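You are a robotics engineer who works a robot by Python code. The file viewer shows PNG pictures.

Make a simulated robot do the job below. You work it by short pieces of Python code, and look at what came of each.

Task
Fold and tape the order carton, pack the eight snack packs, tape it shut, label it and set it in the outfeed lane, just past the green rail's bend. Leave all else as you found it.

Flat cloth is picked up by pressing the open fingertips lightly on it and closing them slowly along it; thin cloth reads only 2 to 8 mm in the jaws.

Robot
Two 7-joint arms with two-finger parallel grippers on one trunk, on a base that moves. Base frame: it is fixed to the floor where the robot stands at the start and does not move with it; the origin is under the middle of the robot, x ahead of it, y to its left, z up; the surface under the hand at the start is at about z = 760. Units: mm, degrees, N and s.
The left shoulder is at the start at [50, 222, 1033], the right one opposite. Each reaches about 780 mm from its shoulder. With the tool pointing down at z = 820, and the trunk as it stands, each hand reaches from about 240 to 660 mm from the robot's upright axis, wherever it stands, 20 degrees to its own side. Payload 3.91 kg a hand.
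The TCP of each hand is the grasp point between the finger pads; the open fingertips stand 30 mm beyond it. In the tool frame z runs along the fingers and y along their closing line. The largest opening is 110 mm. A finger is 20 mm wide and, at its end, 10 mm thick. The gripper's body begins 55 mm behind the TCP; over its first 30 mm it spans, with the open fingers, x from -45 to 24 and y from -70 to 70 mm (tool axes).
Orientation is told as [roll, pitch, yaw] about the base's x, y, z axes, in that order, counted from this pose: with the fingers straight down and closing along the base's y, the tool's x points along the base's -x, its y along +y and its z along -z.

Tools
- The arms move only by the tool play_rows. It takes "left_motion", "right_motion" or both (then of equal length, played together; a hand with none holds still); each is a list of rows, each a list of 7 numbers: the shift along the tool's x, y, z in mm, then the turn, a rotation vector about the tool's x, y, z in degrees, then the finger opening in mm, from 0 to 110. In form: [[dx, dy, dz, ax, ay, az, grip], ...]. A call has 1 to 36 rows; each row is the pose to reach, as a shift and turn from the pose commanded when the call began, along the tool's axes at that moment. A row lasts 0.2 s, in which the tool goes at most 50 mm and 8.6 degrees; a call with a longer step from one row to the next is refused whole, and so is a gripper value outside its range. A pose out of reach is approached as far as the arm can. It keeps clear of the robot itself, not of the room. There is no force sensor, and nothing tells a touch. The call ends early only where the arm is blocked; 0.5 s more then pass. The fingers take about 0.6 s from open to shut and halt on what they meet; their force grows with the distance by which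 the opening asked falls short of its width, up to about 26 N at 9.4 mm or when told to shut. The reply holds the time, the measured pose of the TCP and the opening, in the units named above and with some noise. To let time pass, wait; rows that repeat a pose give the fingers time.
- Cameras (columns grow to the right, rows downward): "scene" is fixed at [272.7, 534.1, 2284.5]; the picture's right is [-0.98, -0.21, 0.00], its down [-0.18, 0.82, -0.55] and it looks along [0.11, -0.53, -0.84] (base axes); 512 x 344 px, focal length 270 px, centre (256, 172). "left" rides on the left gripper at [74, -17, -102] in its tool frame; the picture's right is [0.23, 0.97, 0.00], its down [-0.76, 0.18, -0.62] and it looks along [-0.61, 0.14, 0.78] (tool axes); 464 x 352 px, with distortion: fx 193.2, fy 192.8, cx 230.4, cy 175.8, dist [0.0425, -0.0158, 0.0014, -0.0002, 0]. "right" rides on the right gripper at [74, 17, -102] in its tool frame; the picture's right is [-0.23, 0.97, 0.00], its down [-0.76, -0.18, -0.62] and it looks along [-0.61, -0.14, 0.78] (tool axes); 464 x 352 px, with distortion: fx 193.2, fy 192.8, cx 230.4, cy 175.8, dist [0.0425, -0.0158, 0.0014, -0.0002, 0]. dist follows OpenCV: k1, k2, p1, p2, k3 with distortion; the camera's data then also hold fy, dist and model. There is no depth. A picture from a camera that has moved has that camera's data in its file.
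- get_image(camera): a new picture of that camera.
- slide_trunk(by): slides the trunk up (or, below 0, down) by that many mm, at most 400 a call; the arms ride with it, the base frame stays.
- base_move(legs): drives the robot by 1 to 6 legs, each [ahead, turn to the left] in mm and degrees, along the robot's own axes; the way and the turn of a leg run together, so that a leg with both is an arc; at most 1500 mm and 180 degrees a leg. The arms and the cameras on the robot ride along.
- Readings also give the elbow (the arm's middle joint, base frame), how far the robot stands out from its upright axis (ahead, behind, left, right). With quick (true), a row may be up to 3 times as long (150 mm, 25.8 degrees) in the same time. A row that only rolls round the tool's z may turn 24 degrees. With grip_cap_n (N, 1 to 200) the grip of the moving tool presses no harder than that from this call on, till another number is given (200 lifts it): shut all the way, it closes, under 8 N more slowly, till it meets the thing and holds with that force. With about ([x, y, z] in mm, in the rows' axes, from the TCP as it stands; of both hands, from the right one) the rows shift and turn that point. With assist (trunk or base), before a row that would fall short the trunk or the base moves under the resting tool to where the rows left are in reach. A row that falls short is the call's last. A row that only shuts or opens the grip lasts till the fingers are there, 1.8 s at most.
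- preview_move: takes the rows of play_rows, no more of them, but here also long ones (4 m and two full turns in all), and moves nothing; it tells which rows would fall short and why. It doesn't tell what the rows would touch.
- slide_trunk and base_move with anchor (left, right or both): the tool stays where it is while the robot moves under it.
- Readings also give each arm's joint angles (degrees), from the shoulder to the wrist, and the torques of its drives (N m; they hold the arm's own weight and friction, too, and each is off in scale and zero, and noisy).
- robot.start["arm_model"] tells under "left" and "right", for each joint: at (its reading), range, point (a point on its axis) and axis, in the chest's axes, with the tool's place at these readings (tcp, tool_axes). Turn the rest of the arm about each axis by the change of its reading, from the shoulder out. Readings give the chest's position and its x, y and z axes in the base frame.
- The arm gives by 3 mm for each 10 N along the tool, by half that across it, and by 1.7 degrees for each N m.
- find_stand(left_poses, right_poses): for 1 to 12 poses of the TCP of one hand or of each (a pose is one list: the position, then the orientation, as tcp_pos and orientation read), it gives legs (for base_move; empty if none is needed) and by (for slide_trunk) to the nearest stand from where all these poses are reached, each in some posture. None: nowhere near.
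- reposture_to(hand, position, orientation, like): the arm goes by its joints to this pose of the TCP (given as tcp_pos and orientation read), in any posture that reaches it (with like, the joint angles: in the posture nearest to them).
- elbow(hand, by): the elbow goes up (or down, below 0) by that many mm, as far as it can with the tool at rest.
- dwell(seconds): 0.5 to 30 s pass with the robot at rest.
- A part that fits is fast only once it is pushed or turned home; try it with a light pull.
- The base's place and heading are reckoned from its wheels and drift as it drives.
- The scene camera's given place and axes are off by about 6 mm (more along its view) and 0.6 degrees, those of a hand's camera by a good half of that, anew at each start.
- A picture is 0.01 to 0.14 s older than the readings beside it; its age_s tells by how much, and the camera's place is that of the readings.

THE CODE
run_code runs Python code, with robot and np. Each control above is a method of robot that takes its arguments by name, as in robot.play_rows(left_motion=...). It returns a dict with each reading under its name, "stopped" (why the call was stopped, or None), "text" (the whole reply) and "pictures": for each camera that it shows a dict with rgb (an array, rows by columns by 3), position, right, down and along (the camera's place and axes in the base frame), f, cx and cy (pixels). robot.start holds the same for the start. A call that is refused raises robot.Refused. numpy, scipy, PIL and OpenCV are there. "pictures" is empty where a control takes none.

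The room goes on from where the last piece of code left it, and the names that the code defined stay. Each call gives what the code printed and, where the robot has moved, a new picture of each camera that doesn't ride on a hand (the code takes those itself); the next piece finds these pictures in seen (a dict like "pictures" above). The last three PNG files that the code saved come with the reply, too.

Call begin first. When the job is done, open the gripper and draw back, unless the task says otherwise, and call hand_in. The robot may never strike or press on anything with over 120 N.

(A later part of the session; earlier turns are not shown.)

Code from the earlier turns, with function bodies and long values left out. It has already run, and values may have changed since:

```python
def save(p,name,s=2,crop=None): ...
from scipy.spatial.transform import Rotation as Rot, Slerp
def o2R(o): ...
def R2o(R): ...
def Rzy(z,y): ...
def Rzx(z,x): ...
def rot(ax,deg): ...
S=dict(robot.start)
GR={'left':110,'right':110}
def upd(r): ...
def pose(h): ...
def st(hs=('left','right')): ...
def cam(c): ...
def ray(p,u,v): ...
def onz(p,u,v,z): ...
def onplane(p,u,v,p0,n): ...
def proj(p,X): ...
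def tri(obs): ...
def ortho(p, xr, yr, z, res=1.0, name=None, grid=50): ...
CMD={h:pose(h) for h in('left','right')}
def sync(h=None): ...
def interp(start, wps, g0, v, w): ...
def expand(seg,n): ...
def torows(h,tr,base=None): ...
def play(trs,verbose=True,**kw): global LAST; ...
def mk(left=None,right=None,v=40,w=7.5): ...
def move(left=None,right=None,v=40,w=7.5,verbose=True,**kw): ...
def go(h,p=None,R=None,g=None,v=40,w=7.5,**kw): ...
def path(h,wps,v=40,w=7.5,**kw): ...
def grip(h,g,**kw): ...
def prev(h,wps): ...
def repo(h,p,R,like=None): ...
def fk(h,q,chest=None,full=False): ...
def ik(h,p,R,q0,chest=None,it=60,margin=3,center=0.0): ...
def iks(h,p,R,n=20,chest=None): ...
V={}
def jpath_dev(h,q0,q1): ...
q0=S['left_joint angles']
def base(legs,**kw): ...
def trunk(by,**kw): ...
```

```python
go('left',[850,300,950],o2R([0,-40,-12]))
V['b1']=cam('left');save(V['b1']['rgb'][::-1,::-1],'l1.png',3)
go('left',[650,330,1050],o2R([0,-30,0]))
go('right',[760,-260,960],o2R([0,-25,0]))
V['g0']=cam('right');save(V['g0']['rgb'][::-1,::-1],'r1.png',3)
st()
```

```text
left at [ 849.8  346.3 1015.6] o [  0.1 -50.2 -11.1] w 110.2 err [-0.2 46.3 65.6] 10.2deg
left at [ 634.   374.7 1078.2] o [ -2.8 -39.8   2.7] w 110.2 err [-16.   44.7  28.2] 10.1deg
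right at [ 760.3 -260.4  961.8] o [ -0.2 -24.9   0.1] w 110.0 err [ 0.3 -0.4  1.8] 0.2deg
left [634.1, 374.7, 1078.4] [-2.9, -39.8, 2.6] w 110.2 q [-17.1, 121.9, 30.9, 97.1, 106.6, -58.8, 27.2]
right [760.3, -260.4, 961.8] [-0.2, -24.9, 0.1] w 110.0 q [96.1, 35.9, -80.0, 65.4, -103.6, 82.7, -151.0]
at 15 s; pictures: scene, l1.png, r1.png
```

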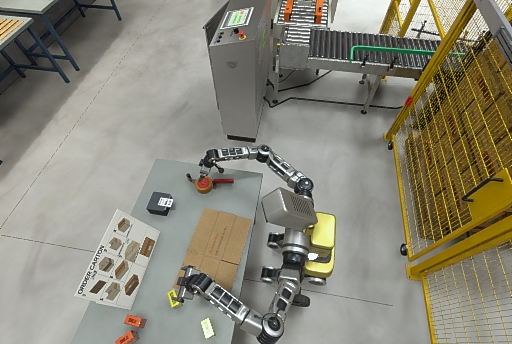

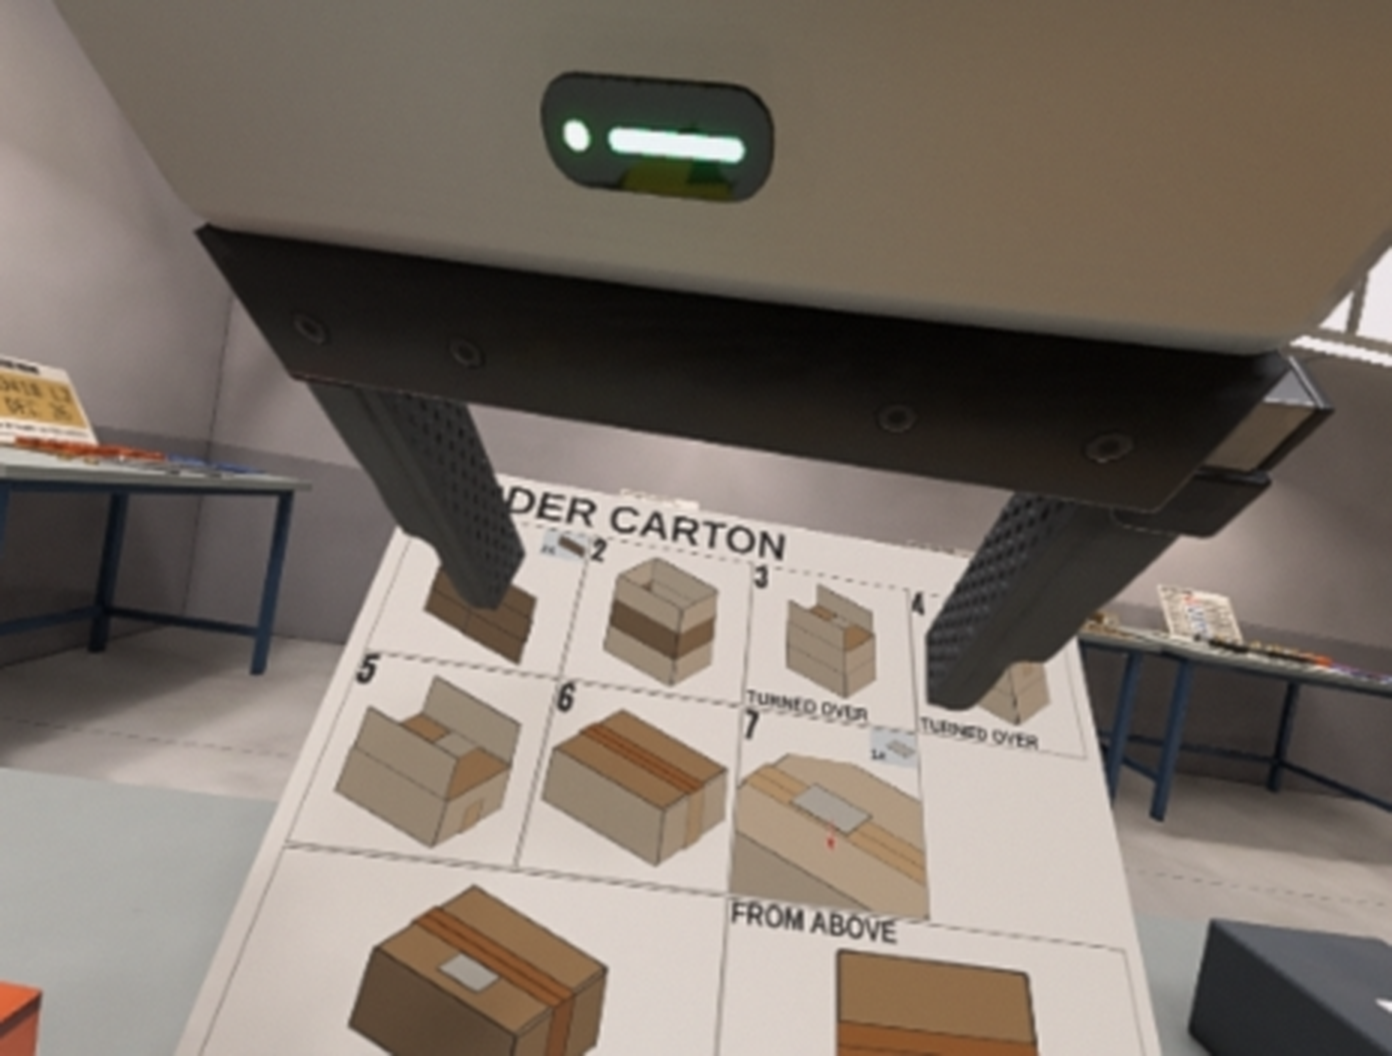

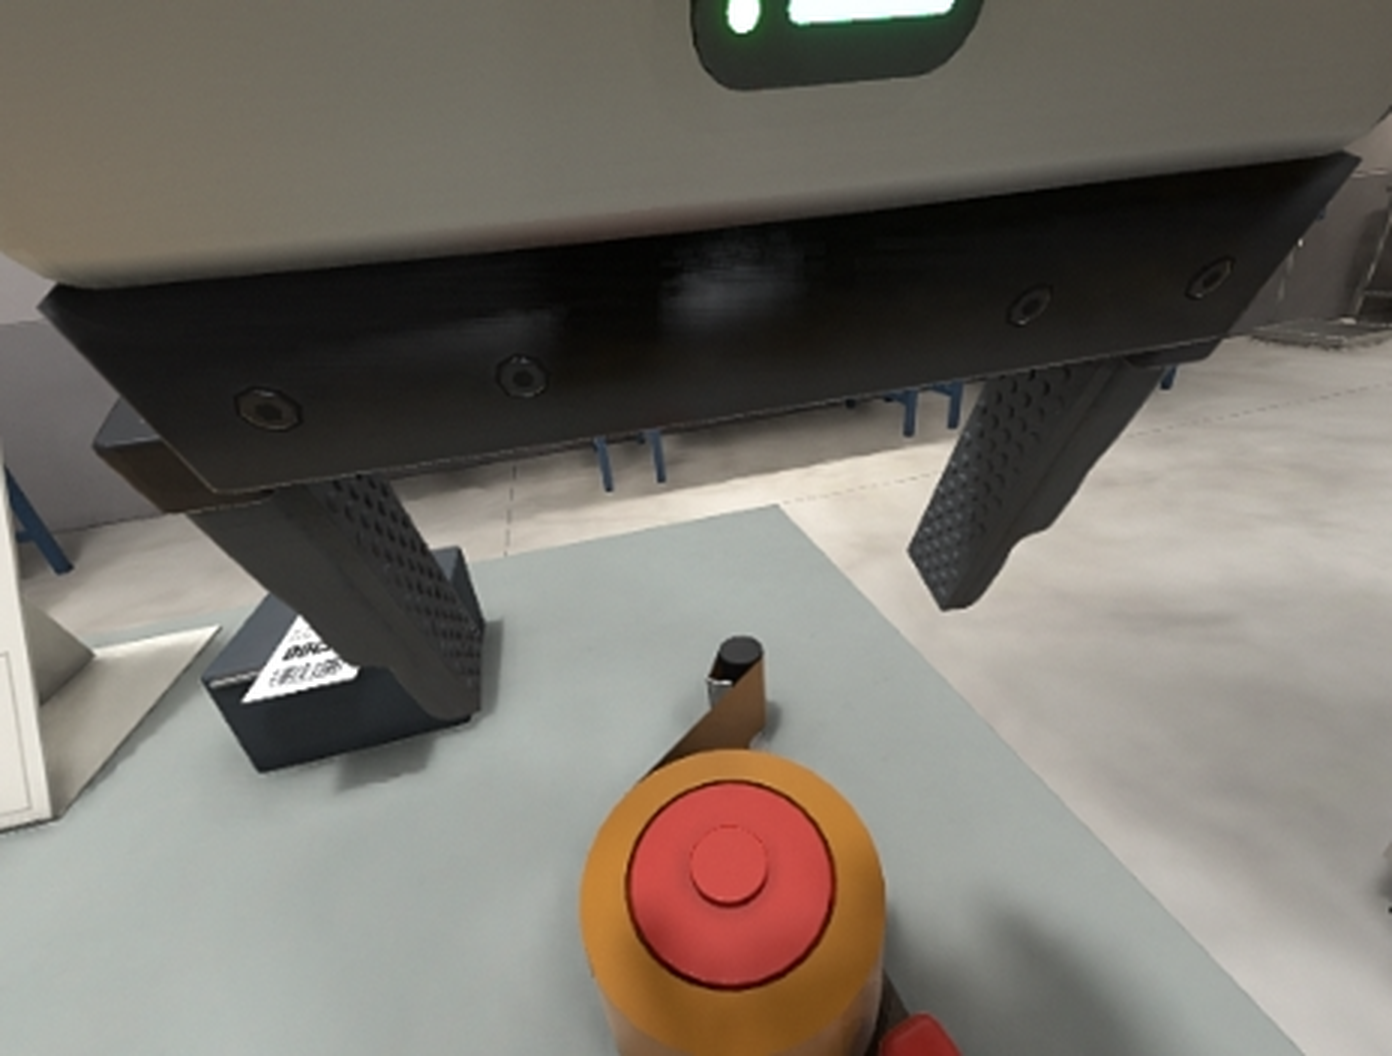

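```python
print(LAST['text']);print(LAST.keys())
sync('left')
go('right',[800,-290,930],o2R([0,0,0]))
V['g1']=cam('right');save(V['g1']['rgb'][::-1,::-1],'r1.png',3)
print(LAST['text'])
go('right',[720,-290,1000],o2R([0,5,0]))
V['g2']=cam('right');save(V['g2']['rgb'][::-1,::-1],'r2.png',3)
```

```text
t: 14.8
left_tcp_pos: [634.1, 374.7, 1078.4]
left_orientation: [-2.9, -39.8, 2.6]
left_width: 110.2
left_joint angles: [-17.1, 121.9, 30.9, 97.1, 106.6, -58.8, 27.2]
left_joint torques: [6.64, 11.09, 7.55, -2.75, -0.16, 0.84, 0.0]
left_elbow: [240.1, 470.0, 1182.2]
right_tcp_pos: [760.3, -260.4, 961.8]
right_orientation: [-0.2, -24.9, 0.1]
right_width: 110.0
right_joint angles: [96.1, 35.9, -80.0, 65.4, -103.6, 82.7, -151.0]
right_joint torques: [10.8, -0.23, 4.53, 0.38, -0.24, -0.37, 0.03]
right_elbow: [427.2, -381.4, 1062.0]
right joints allow a turn about the tool's z of: [330.0, -20.0]
trunk travel left (down, up): [-274.0, 208.0]
robot x, y, heading: [128.5, 0.6, -0.0]
stands out: [655.0, 293.0, 541.0, 446.0]
chest position: [126.9, -0.0, 1031.8]
chest axes: [[1.0, 0.0001, 0.0002], [-0.0001, 1.0, -0.0001], [-0.0002, 0.0001, 1.0]]
dict_keys(['stopped', 'text', 't', 'left_tcp_pos', 'left_orientation', 'left_width', 'left_joint angles', 'left_joint torques', 'left_elbow', 'right_tcp_pos', 'right_orientation', 'right_width', 'right_joint angles', 'right_joint torques', 'right_elbow', "right joints allow a turn about the tool's z of", 'trunk travel left (down, up)', 'robot x, y, heading', 'stands out', 'chest position', 'chest axes', 'pictures'])
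right at [ 781.9 -277.6  944.1] o [  0.1 -11.2   0.1] w 110.0 err [-18.1  12.4  14.1] 11.2deg
t: 15.8
left_tcp_pos: [634.1, 374.4, 1078.6]
left_orientation: [-2.8, -39.7, 2.6]
left_width: 110.2
left_joint angles: [-17.1, 121.9, 30.9, 97.1, 106.6, -58.8, 27.2]
left_joint torques: [6.74, 10.37, 7.44, -2.7, -0.15, 0.82, 0.02]
left_elbow: [240.1, 470.0, 1182.2]
right_tcp_pos: [781.9, -277.6, 944.1]
right_orientation: [0.1, -11.2, 0.1]
right_width: 110.0
right_joint angles: [97.9, 18.2, -81.0, 26.1, -98.4, 90.7, -172.5]
right_joint torques: [12.15, -0.85, 2.27, 1.22, -0.11, -0.22, 0.0]
right_elbow: [460.2, -295.7, 1073.7]
right hand out of reach, approached as far as the arm can: row 3 (row 3: joint 7 at its end (1 is at the shoulder); short by 11.0 mm and 5.0 degrees)
right joints allow a turn about the tool's z of: [340.0, 0.0]
trunk travel left (down, up): [-274.0, 208.0]
robot x, y, heading: [128.5, 0.5, -0.0]
stands out: [688.0, 293.0, 540.0, 352.0]
chest position: [126.9, -0.2, 1031.8]
chest axes: [[1.0, 0.0001, 0.0001], [-0.0001, 1.0, 0.0002], [-0.0001, -0.0002, 1.0]]
right at [ 688.4 -276.7  996.8] o [-0.2 -6.2 -0.2] w 110.0 err [-31.6  13.3  -3.2] 11.2deg
at 17 s; pictures: scene, r1.png, r2.png
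```

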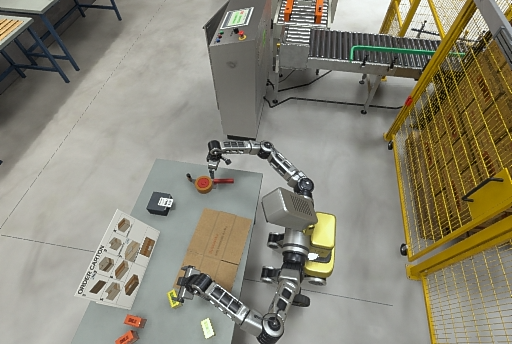

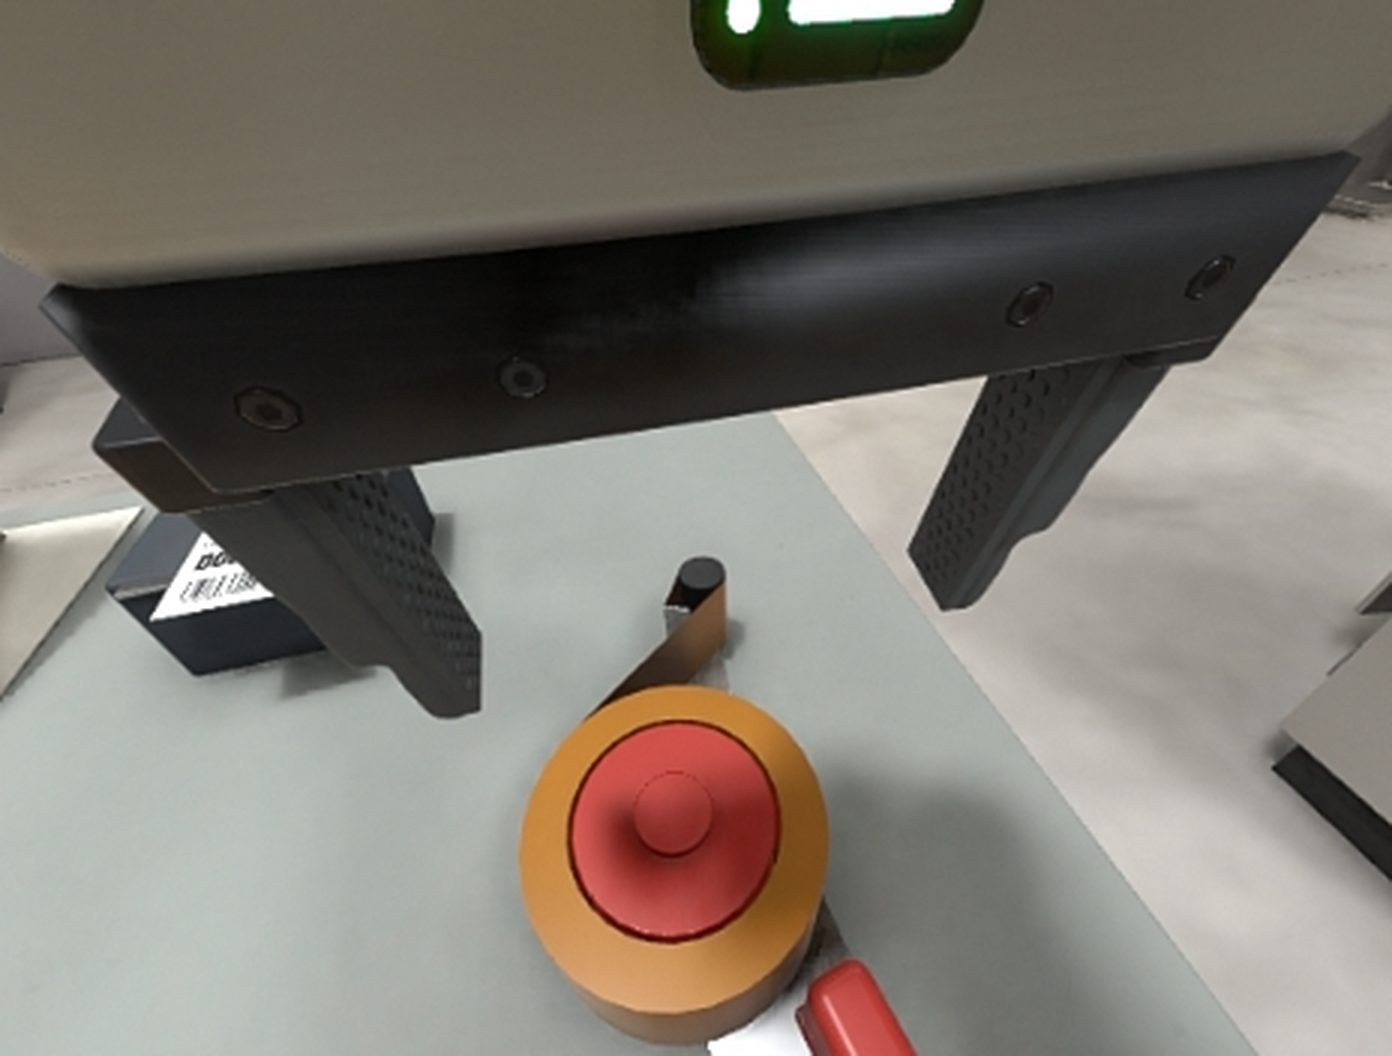

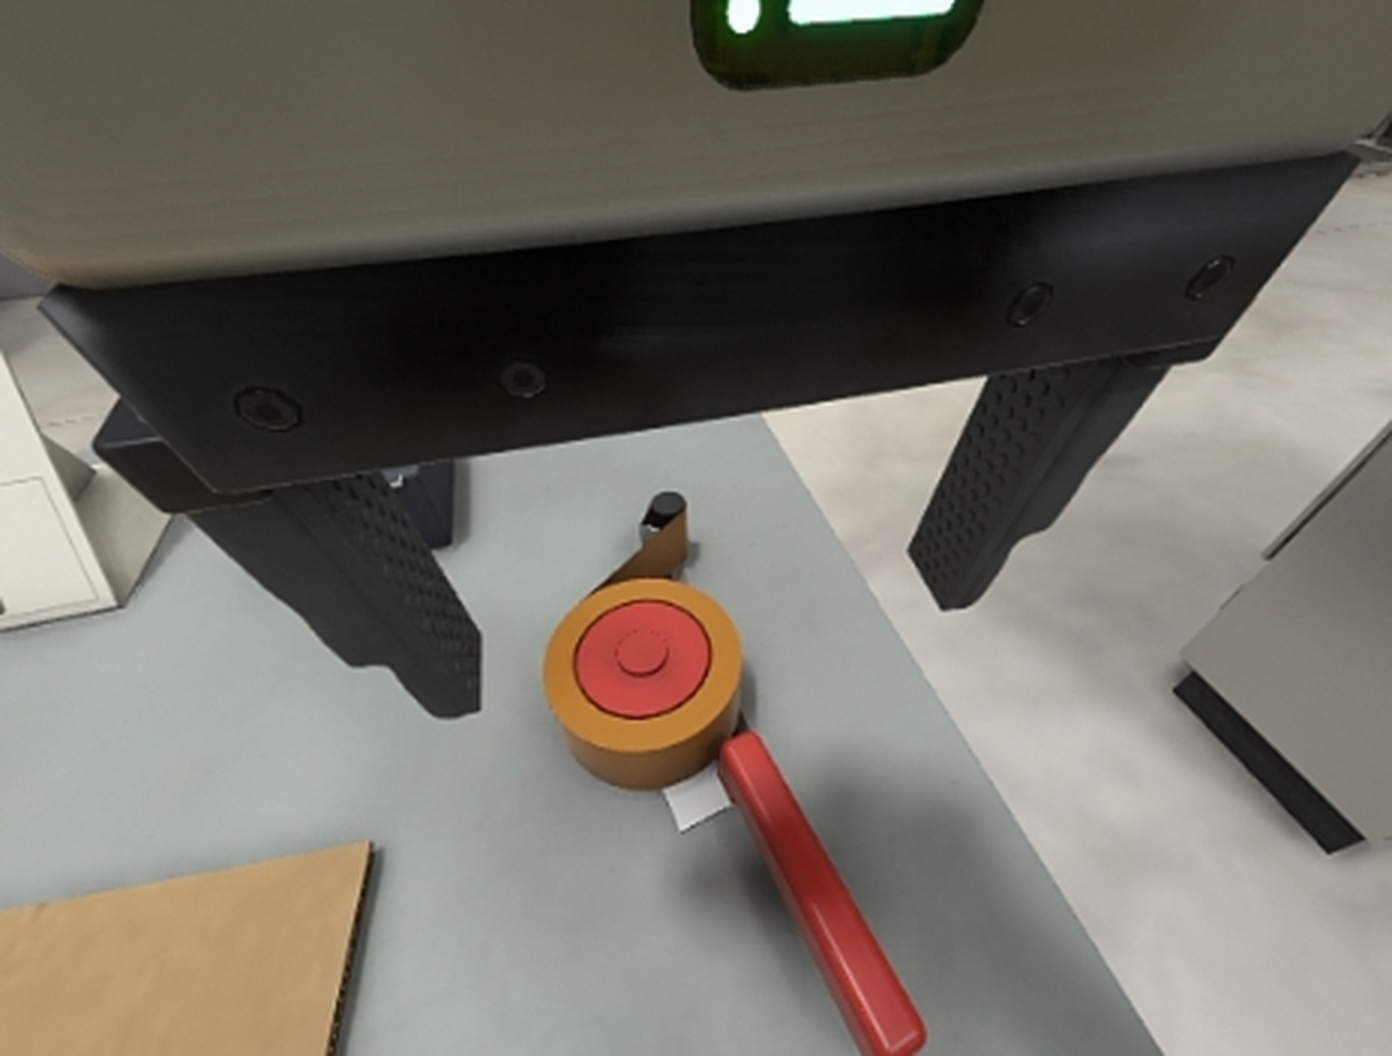

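```python
class Halt(Exception): pass
def extra(r):
    keys=[k for k in r if k not in('text','pictures','stopped')]
    return [l for l in r['text'].split('\n') if not any(l.startswith(k+':') for k in keys)]
def play(trs,verbose=True,soft=False,**kw):
    global LAST
    n=len(next(iter(trs.values())));i=0;ok=True
    while i<n:
        j=min(n,i+36)
        for h,tr in trs.items():
            for k in range(i,j):
                if Rot.from_matrix(CMD[h][1].T@tr[k][1]).magnitude()>np.radians(150): j=min(j,max(k,i+1));break
        r=upd(robot.play_rows(**{h+'_motion':torows(h,tr[i:j]) for h,tr in trs.items()},**kw));LAST=r
        for h,tr in trs.items(): CMD[h]=(tr[j-1][0].copy(),tr[j-1][1].copy());GR[h]=tr[j-1][2]
        ex=extra(r)
        if ex: print('NOTE:',ex)
        if r['stopped'] or any(('out of reach' in l or 'short' in l or 'not played' in l) for l in ex):
            print('STOPPED:',r['stopped']);ok=False
            for h in trs: sync(h)
            break
        i=j
    if verbose or not ok:
        for h in trs:
            p,R=pose(h);print(h,'at',p,'o',np.array(S[h+'_orientation']),'w',S[h+'_width'],'err',p-trs[h][-1][0],'%.1fdeg'%np.degrees(Rot.from_matrix(R.T@trs[h][-1][1]).magnitude()),'q',np.round(S[h+'_joint angles']).astype(int))
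    if not ok and not soft: raise Halt()
    return ok
sync()
def shot(h,key,name=None,s=2.5,flip=True,crop=None):
    V[key]=cam(h);a=V[key]['rgb']
    if h!='scene' and flip: a=a[::-1,::-1]
    save(a,name or key+'.png',s,crop);return V[key]
def px(u,v,s=2.5,flip=True,off=(0,0)):
    # from saved picture coords to camera pixel
    u=(u+0.5)/s-0.5+off[0];v=(v+0.5)/s-0.5+off[1]
    return (463-u,351-v) if flip else (u,v)
q0=S['right_joint angles']
for p,o in [([600,-330,1080],[0,-50,0]),([600,-330,1080],[0,-70,0]),([650,-250,1100],[0,-60,20])]:
    for s in iks('right',p,o2R(o),14)[:5]: print(p,o,round(s[0]),s[1],np.round(jpath_dev('right',q0,s[1])))
```

```text
[600, -330, 1080] [0, -50, 0] 27 [ 105.9   74.5  -72.2  116.6 -104.7   80.4 -138.1] [20.  0.]
[600, -330, 1080] [0, -50, 0] 21 [  72.9   65.5  -31.7  116.6 -113.1   94.2 -142.8] [9. 2.]
[600, -330, 1080] [0, -50, 0] 21 [  0.2 126.5  14.5 116.6  95.8 -44.2  45.1] [191.  18.]
[600, -330, 1080] [0, -50, 0] 16 [ 67.8  61.1 -24.  116.6  63.7 -98.8  35.1] [272.   0.]
[600, -330, 1080] [0, -50, 0] 8 [   3.2  138.7    4.2  116.6  -73.6   31.8 -138.9] [215.  79.]
[600, -330, 1080] [0, -70, 0] 15 [  98.1   84.2  -72.5  128.8 -125.3   61.  -126.9] [46.  0.]
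[600, -330, 1080] [0, -70, 0] 15 [  52.4   76.9  -22.2  128.8 -127.1   69.2 -133.6] [37. 24.]
[600, -330, 1080] [0, -70, 0] 15 [ 42.1  46.6   3.5 128.9  42.1 -92.7  25.1] [280.   0.]
[600, -330, 1080] [0, -70, 0] 4 [  49.2   13.3   17.8  128.9   19.6 -111.    -5.3] [372.   0.]
[600, -330, 1080] [0, -70, 0] 3 [  6.2 144.   -8.2 128.9  23.3 -19.2 121.7] [86. 43.]
[650, -250, 1100] [0, -60, 20] 32 [ 69.4  51.3 -27.1 110.6  64.8 -83.4  22. ] [215.   0.]
[650, -250, 1100] [0, -60, 20] 22 [-18.2 125.4  32.3 110.6  97.9 -30.6  31.2] [244.  25.]
[650, -250, 1100] [0, -60, 20] 21 [ 100.4   66.   -69.7  110.6 -102.6   62.5 -150.6] [19.  0.]
[650, -250, 1100] [0, -60, 20] 16 [  73.2   55.2  -33.5  110.6 -112.4   79.1 -156.1] [27.  2.]
[650, -250, 1100] [0, -60, 20] 4 [  61.    18.     3.4  110.6   37.9 -111.1    0.2] [291.   0.]
at 17 s; pictures: none, as the robot has not moved
```

```python
def jgo(h,q):
    p,R=fk(h,q);return repo(h,p,R,like=q)
go('right',[650,-300,1080],o2R([0,-50,10]))
q=np.array(S['right_joint angles']);qa=q.copy();qa[5]=8
print(fk('right',qa)[0])
jgo('right',qa)
qb=np.array(S['right_joint angles']);qb[4]+=180;qb[5]*=-1;qb[6]+=180
print(qb);jgo('right',qb)
```

```text
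right at [ 653.1 -301.4 1081.4] o [  0.6 -50.1   9.5] w 110.0 err [ 3.1 -1.4  1.4] 0.4deg q [ 102   66  -71  105 -102   74 -149]
[ 647.7 -214.  1267.1]
right [648.9, -214.1, 1267.0] [162.9, -69.1, -122.2] w 110.0 q [100.5, 65.6, -68.7, 104.5, -98.1, 9.1, -153.7]
[100.5  65.6 -68.7 104.5  81.9  -9.1  26.3]
right [649.2, -214.5, 1266.6] [163.0, -69.0, -122.5] w 110.0 q [98.3, 65.3, -66.0, 104.5, 81.7, -10.0, 25.7]
at 25 s; pictures: scene
```

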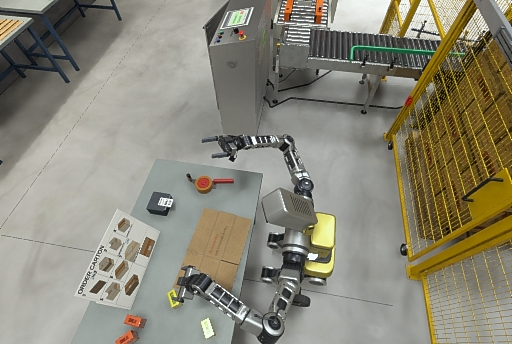

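```python
go('right',[700,-280,1020],o2R([0,-45,0]))
go('right',[880,-300,900],o2R([0,-35,0]))
shot('right','g3',s=3)
prev('right',[([850,-200,900],o2R([0,-25,-45]),None)])
```

```text
right at [ 697.4 -280.7 1019.6] o [  0.  -44.6   0.2] w 110.0 err [-2.6 -0.7 -0.4] 0.4deg q [100  56 -80  99  68 -74  44]
right at [ 869.3 -297.9  905.8] o [  0.1 -35.5   0.1] w 110.0 err [-10.7   2.1   5.8] 0.5deg q [ 91  13 -76  12  78 -59  -2]
right hand would fall short: row 1 (row 1: the arm is stretched; short by 48.0 mm and 21.0 degrees; no clear posture reaches the last pose from here; it does with the base 100.0 mm ahead and 0.0 to the left; it does with the tool turned by [19.0, -19.0, 13.0] degrees about the base axes; with assist the robot looks for a place from which the rows are in reach)
at 30 s; pictures: scene, g3.png
```

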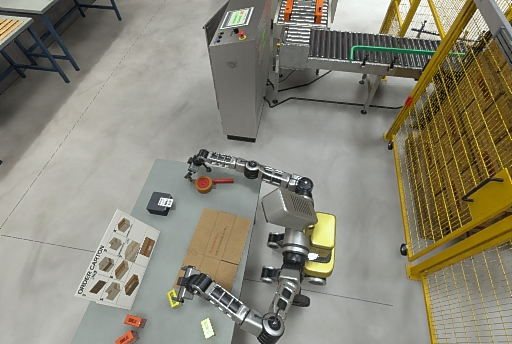

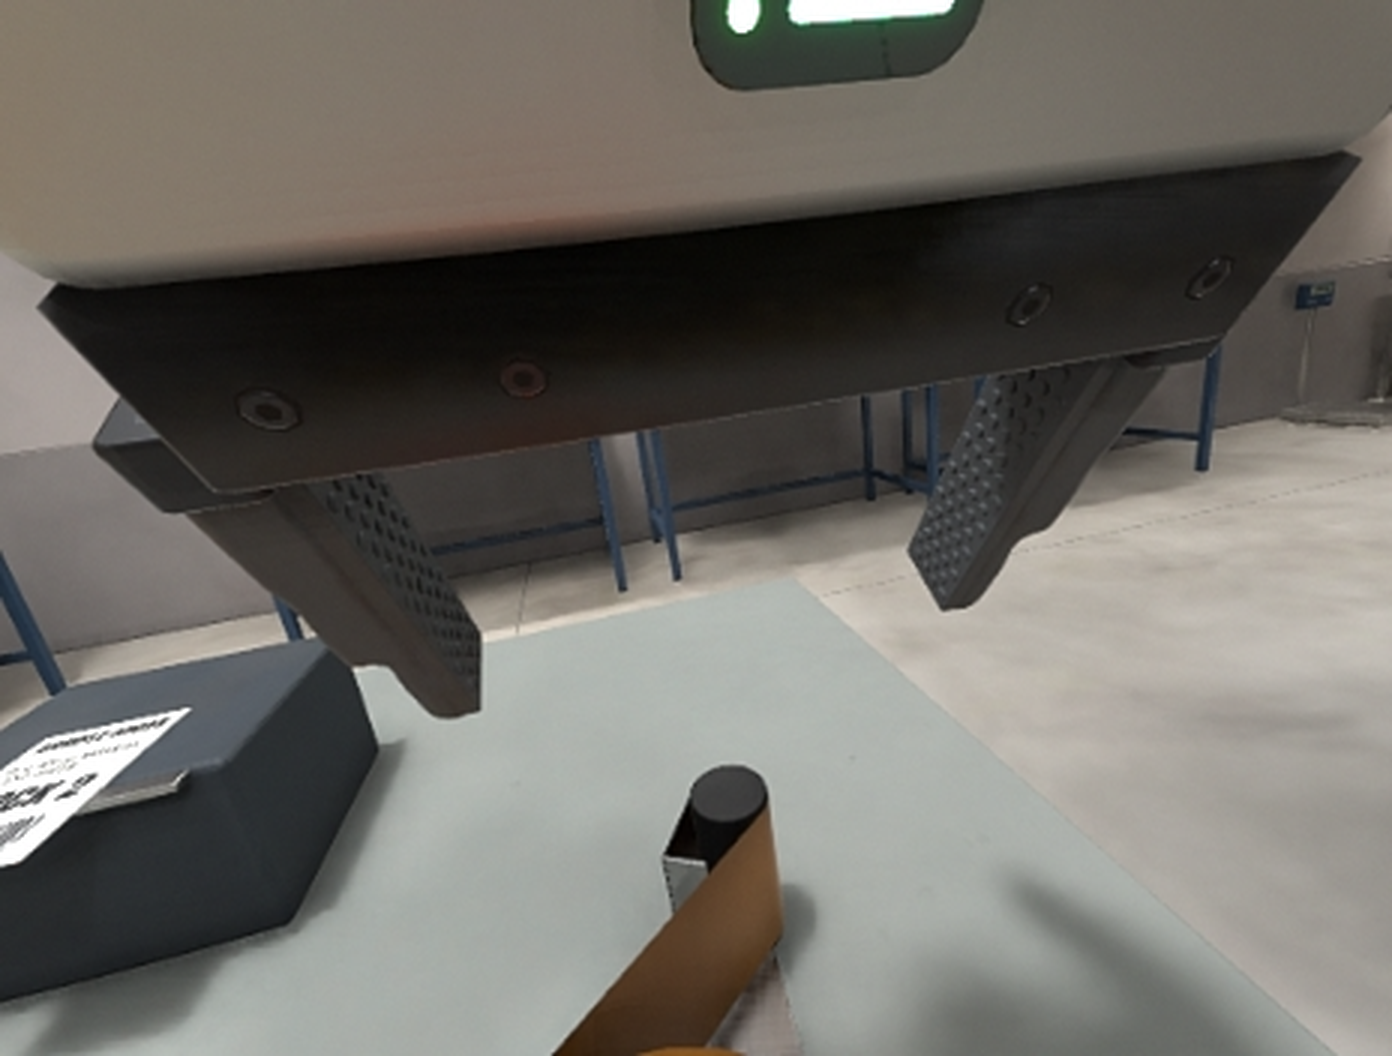

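```python
sync()
go('right',[700,-280,1020],o2R([0,-35,0]))
move(left=[([520,330,1000],o2R([0,-20,0]),None),([490,300,860],o2R([0,-20,0]),None)],right=[([560,-150,1000],o2R([0,-20,10]),None),([490,-30,860],o2R([0,-20,20]),None)])
shot('left','c0',s=3);shot('right','c1',s=3)
```

```text
right at [ 698.  -281.4 1020.6] o [ -0.3 -35.3   0.1] w 110.0 err [-2.  -1.4  0.6] 0.4deg q [102  52 -80  91  75 -82  39]
left at [489.9 298.3 861. ] o [  0.  -19.9   0.3] w 110.2 err [-0.1 -1.7  1. ] 0.3deg q [-19 114  12 136  83 -56  59]
right at [489.7 -31.9 860. ] o [  0.2 -19.8  19.9] w 110.0 err [-0.3 -1.9  0. ] 0.3deg q [ 93  28 -91 126  73 -85  79]
at 34 s; pictures: scene, c0.png, c1.png
```

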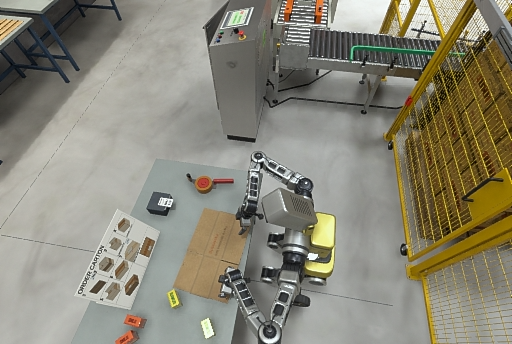

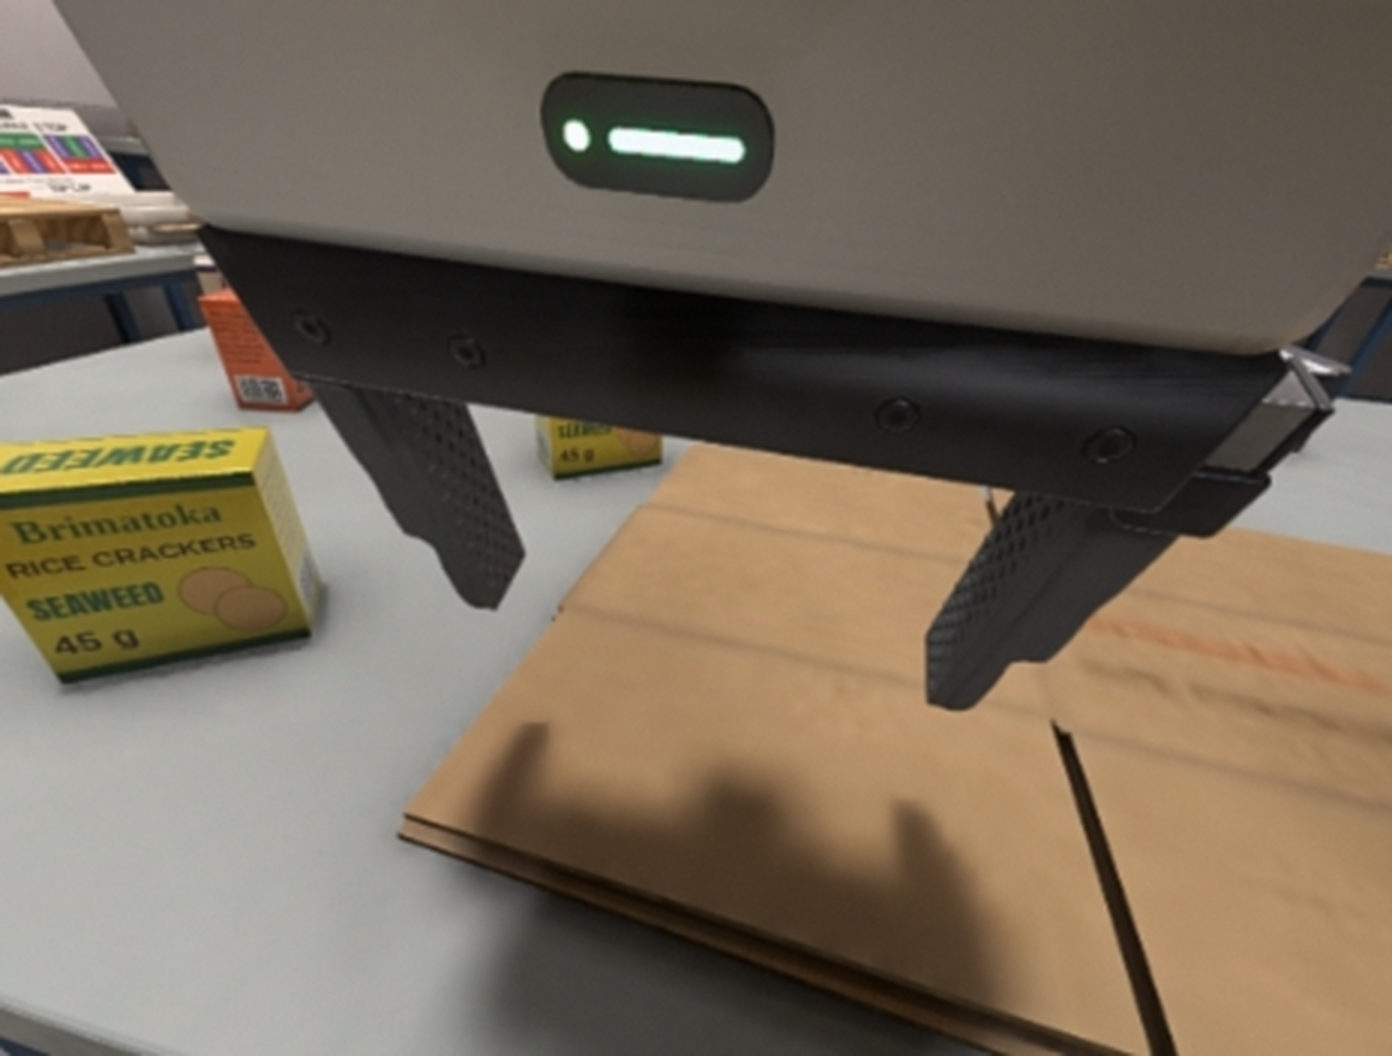

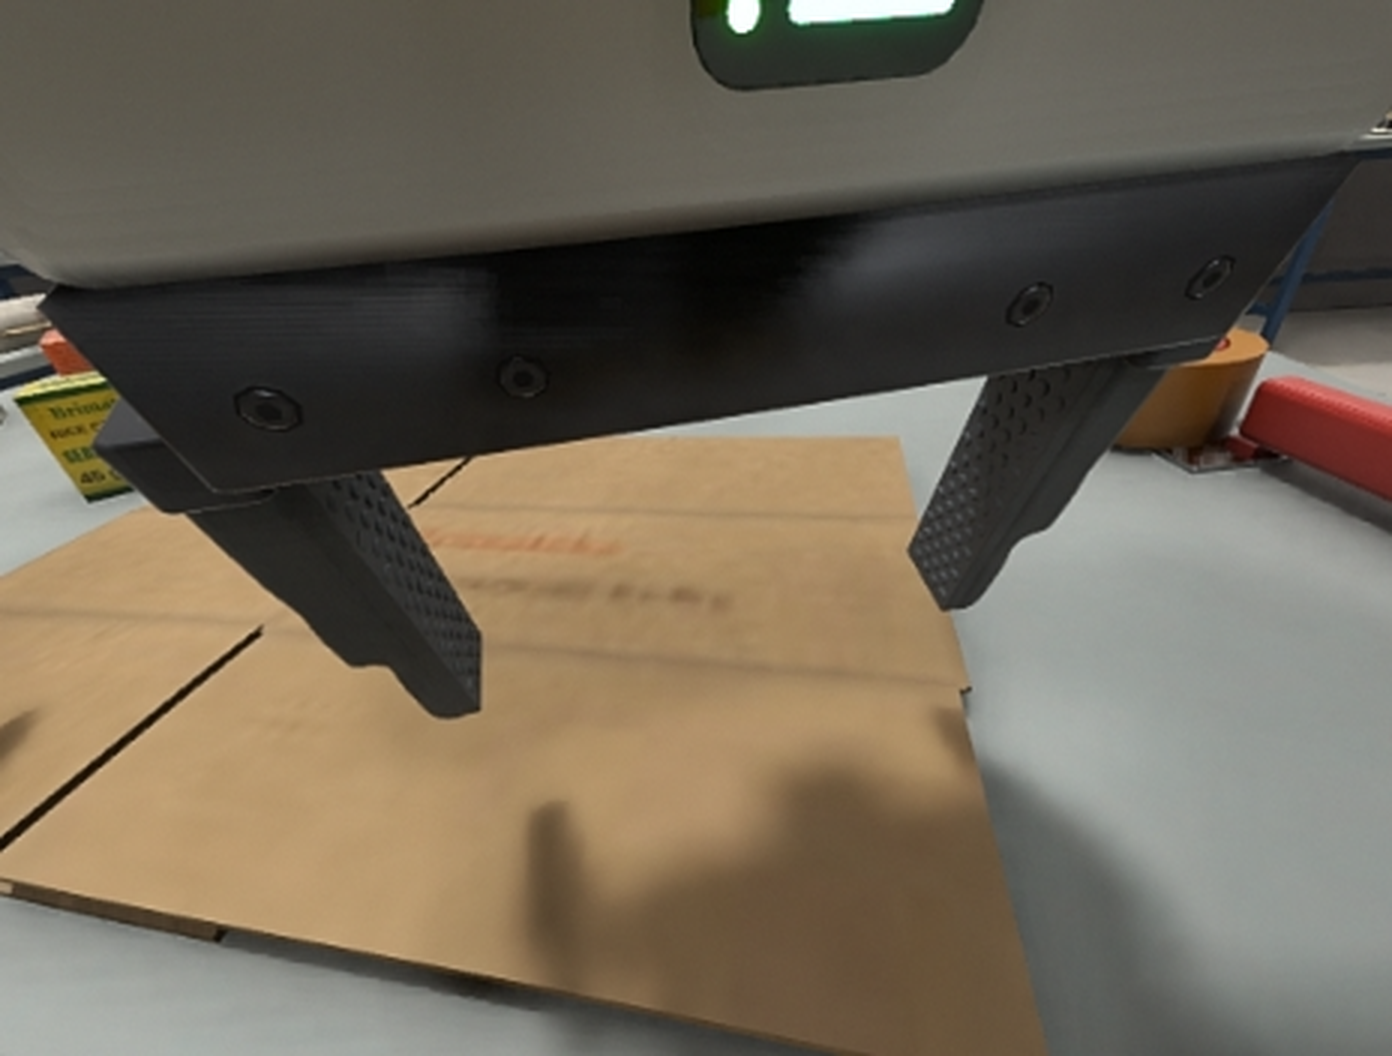

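```python
go('right',[520,-200,980],o2R([0,-30,10]))
R=o2R([0,-55,-30]);prev('left',[([490,230,850],R,None),([490,200,825],R,None)])
path('left',[([490,230,860],R,None),([490,200,825],R,None)])
shot('left','c2',s=3)
```

```text
right at [ 520.2 -201.1  979.8] o [  0.  -29.9  10.2] w 110.0 err [ 0.2 -1.1 -0.2] 0.2deg q [104  63 -79 132  85 -88  59]
left hand would fall short: row 1, 2 (row 1: joint 4 at its end (1 is at the shoulder); short by 36.0 mm and 23.0 degrees; the last pose is in reach with the trunk moved by 50.0 mm; with assist the robot looks for a place from which the rows are in reach)
left at [491.7 265.2 860.5] o [ -2.9 -37.1 -13.3] w 110.2 err [ 1.7 65.2 35.5] 23.1deg q [ -6  99  -3 144  60 -49  53]
at 37 s; pictures: scene, c2.png
```

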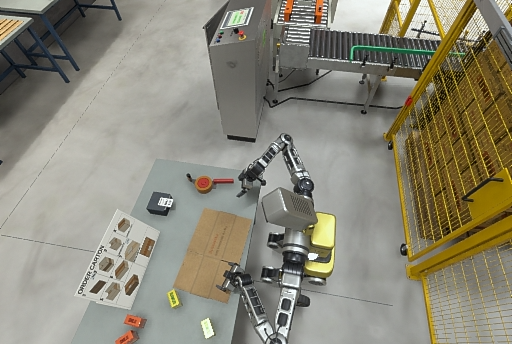

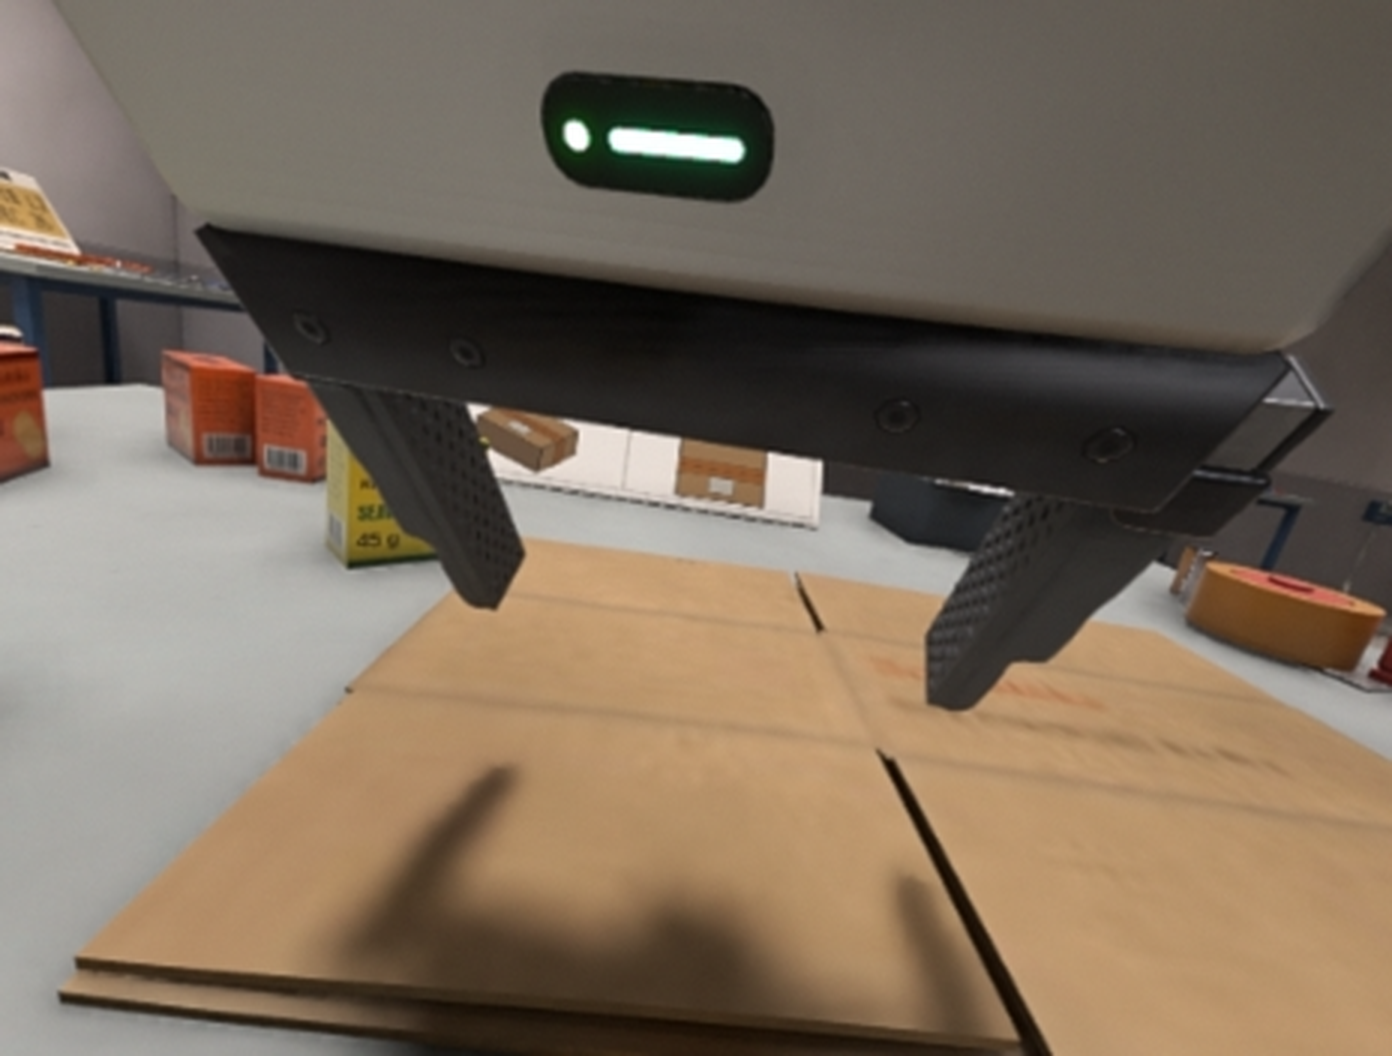

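```python
print([k for k in LAST if k not in robot.start])
STD=set(robot.start.keys())
def extra(r):
    return [l for l in r['text'].split('\n') if not any(l.startswith(k+':') for k in STD) and 'joints allow a turn' not in l]
def play(trs,verbose=True,soft=False,check=True,**kw):
    global LAST
    n=len(next(iter(trs.values())));i=0;ok=True
    while i<n:
        j=min(n,i+36)
        for h,tr in trs.items():
            for k in range(i,j):
                if Rot.from_matrix(CMD[h][1].T@tr[k][1]).magnitude()>np.radians(150): j=min(j,max(k,i+1));break
        rows={h+'_motion':torows(h,tr[i:j]) for h,tr in trs.items()}
        if check and 'assist' not in kw:
            t=robot.preview_move(**rows)['text']
            if 'every row is in reach' not in t:
                print('PREVIEW (rows from %d of %d):'%(i,n),t);raise Halt()
        r=upd(robot.play_rows(**rows,**kw));LAST=r
        for h,tr in trs.items(): CMD[h]=(tr[j-1][0].copy(),tr[j-1][1].copy());GR[h]=tr[j-1][2]
        ex=extra(r)
        if ex: print('NOTE:',ex)
        if r['stopped'] or any(('out of reach' in l or 'short by' in l or 'not played' in l) for l in ex):
            print('STOPPED:',r['stopped']);ok=False
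            for h in trs: sync(h)
            break
        i=j
    if verbose or not ok:
        for h in trs:
            p,R=pose(h);print(h,'at',p,'o',np.array(S[h+'_orientation']),'w',S[h+'_width'],'err',p-trs[h][-1][0],'%.1fdeg'%np.degrees(Rot.from_matrix(R.T@trs[h][-1][1]).magnitude()),'q',np.round(S[h+'_joint angles']).astype(int))
    if not ok and not soft: raise Halt()
    return ok
sync()
base([[-130,0]])
R=o2R([0,-58,-15])
path('left',[([450,220,870],R,None),([465,190,820],R,None)])
shot('left','c2',s=3)
```

```text
['left hand out of reach, approached as far as the arm can', "left joints allow a turn about the tool's z of"]
base [-1.1, -0.5, -0.1] None [-1.5, 0.0, 1032.0]
left at [463.4 192.  819.8] o [ -0.1 -57.7 -15. ] w 110.2 err [-1.6  2.  -0.2] 0.3deg q [-64 130  32 130   0 -49 116]
at 41 s; pictures: scene, c2.png
```

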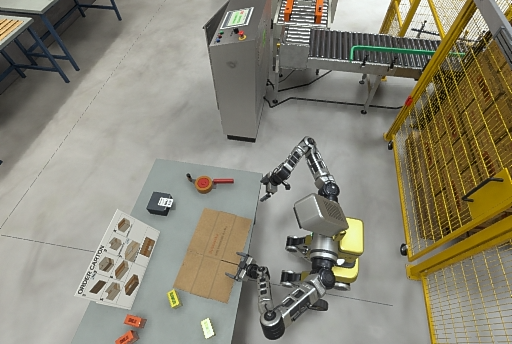

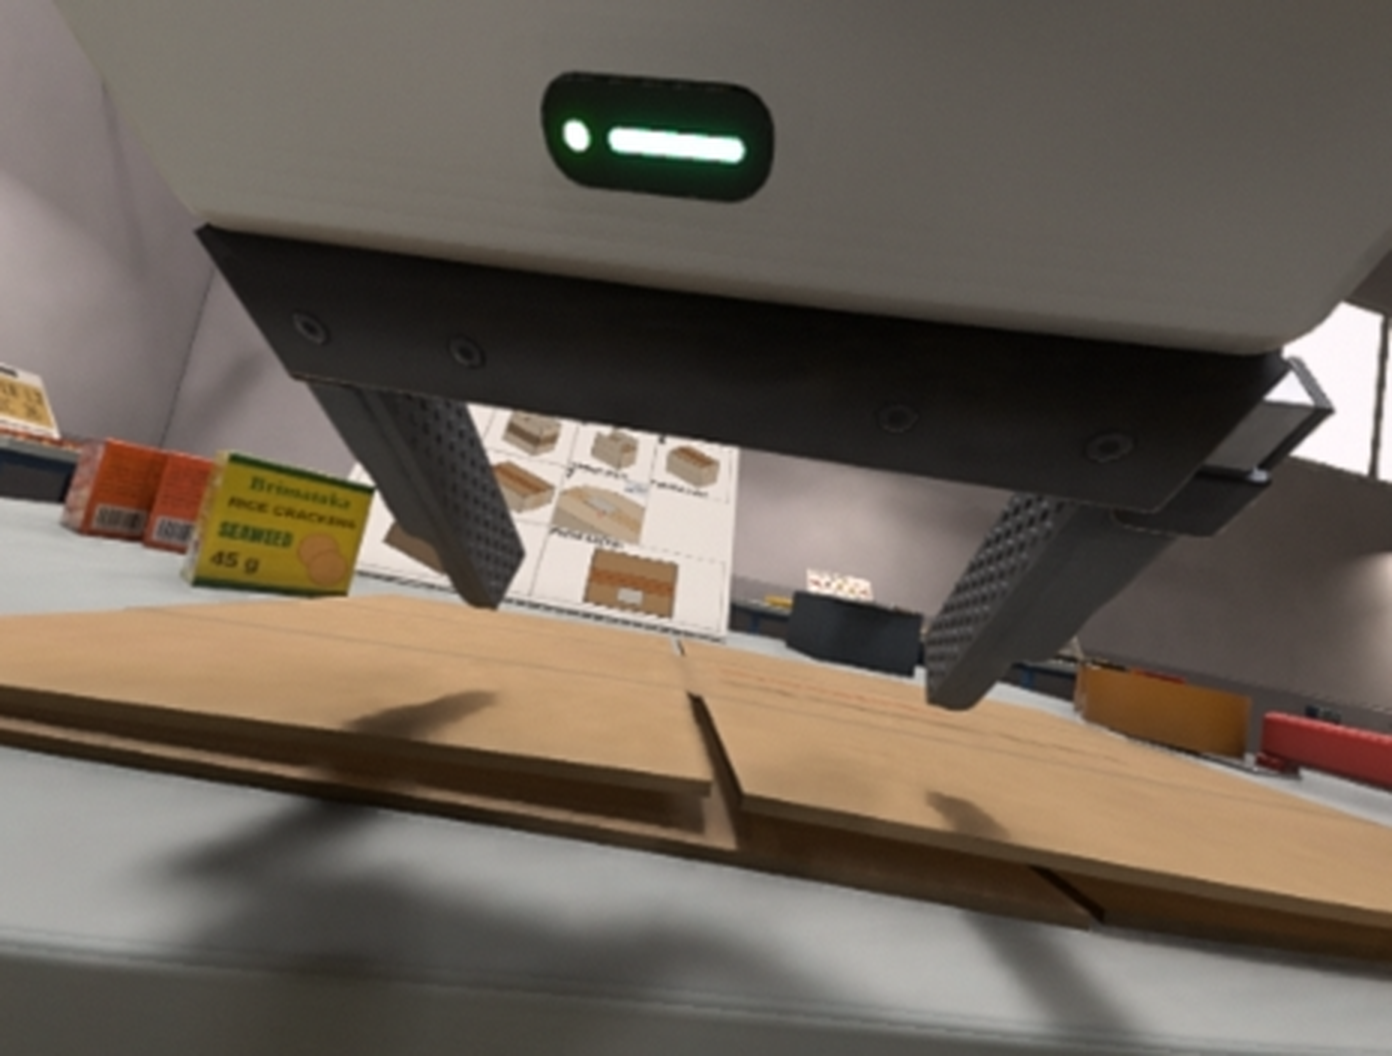

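```python
def dwell(s): return upd(robot.dwell(seconds=s))
def rawshot(h):
    r=dwell(0.5);p=cam(h);p['hand']=h;p['tcp']=pose(h);return p
CAL={'left':[],'right':[]}
go('left',[450,260,950],o2R([0,-40,-10]))
for p,o in [([600,400,950],[0,-30,0]),([620,300,960],[20,-30,25]),([600,520,950],[-15,-30,-25]),([560,560,1000],[0,-10,10]),([520,480,960],[10,-35,50]),([680,420,980],[0,-45,10]),([620,480,1020],[-25,-15,0]),([600,380,930],[25,-15,-10]),([560,420,920],[0,-40,20])]:
    try:
        go('left',p,o2R(o));CAL['left'].append(rawshot('left'))
    except Halt: pass
im=np.vstack([np.hstack([c['rgb'][::-1,::-1] for c in (CAL['left']*2)[i:i+3]]) for i in (0,3,6)]);save(im,'m.png',1)
```

```text
left at [449.7 260.9 948.7] o [ -0.2 -40.  -10. ] w 110.2 err [-0.3  0.9 -1.3] 0.2deg q [-13 147   4 128  85 -17  63]
left at [600.  400.7 949.8] o [ -0.1 -29.9  -0.1] w 110.2 err [ 0.   0.7 -0.2] 0.2deg q [-47 136  30  72 122 -47  10]
PREVIEW (rows from 0 of 6): left hand would fall short: row 5, 6 (row 5: joint 1, 2 at its end (1 is at the shoulder); short by 5.0 mm and 2.0 degrees; another posture of the arm reaches the last pose; with assist the robot looks for a place from which the rows are in reach)
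PREVIEW (rows from 0 of 5): left hand would fall short: row 4, 5 (row 4: joint 1, 5 at its end (1 is at the shoulder); short by 12.0 mm and 4.0 degrees; no clear posture reaches the last pose from here; it does with the base 200.0 mm ahead and 0.0 to the left; it does with the tool turned by [24.0, -11.0, 15.0] degrees about the base axes; with assist the robot looks for a place from which the rows are in reach)
PREVIEW (rows from 0 of 5): left hand would fall short: row 5 (row 5: joint 1, 2, 5 at its end (1 is at the shoulder); short by 21.0 mm and 3.0 degrees; the last pose is in reach with the trunk moved by 100.0 mm; with assist the robot looks for a place from which the rows are in reach)
left at [519.5 481.9 959.6] o [ 10.3 -35.1  49.8] w 110.2 err [-0.5  1.9 -0.4] 0.3deg q [-40 135  24  84  89 -70  79]
left at [680.  422.2 981.6] o [  0.2 -44.9   9.8] w 110.2 err [0.  2.2 1.6] 0.2deg q [-61 139  47  56 104 -42  23]
PREVIEW (rows from 0 of 6): left hand would fall short: row 4, 5, 6 (row 4: joint 1, 2 at its end (1 is at the shoulder); short by 14.0 mm and 7.0 degrees; no clear posture reaches the last pose from here; it does with the base 100.0 mm ahead and 0.0 to the left and the trunk moved by 150.0; with assist the robot looks for a place from which the rows are in reach)
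left at [600.4 382.1 929.5] o [ 25.1 -14.8 -10. ] w 110.2 err [ 0.4  2.1 -0.5] 0.2deg q [-56 146  39  69  98 -66  20]
left at [559.7 421.1 919.7] o [ -0.3 -40.1  20.2] w 110.2 err [-0.3  1.1 -0.3] 0.3deg q [-44 123  32  94  77 -46  61]
at 53 s; pictures: scene, m.png
```

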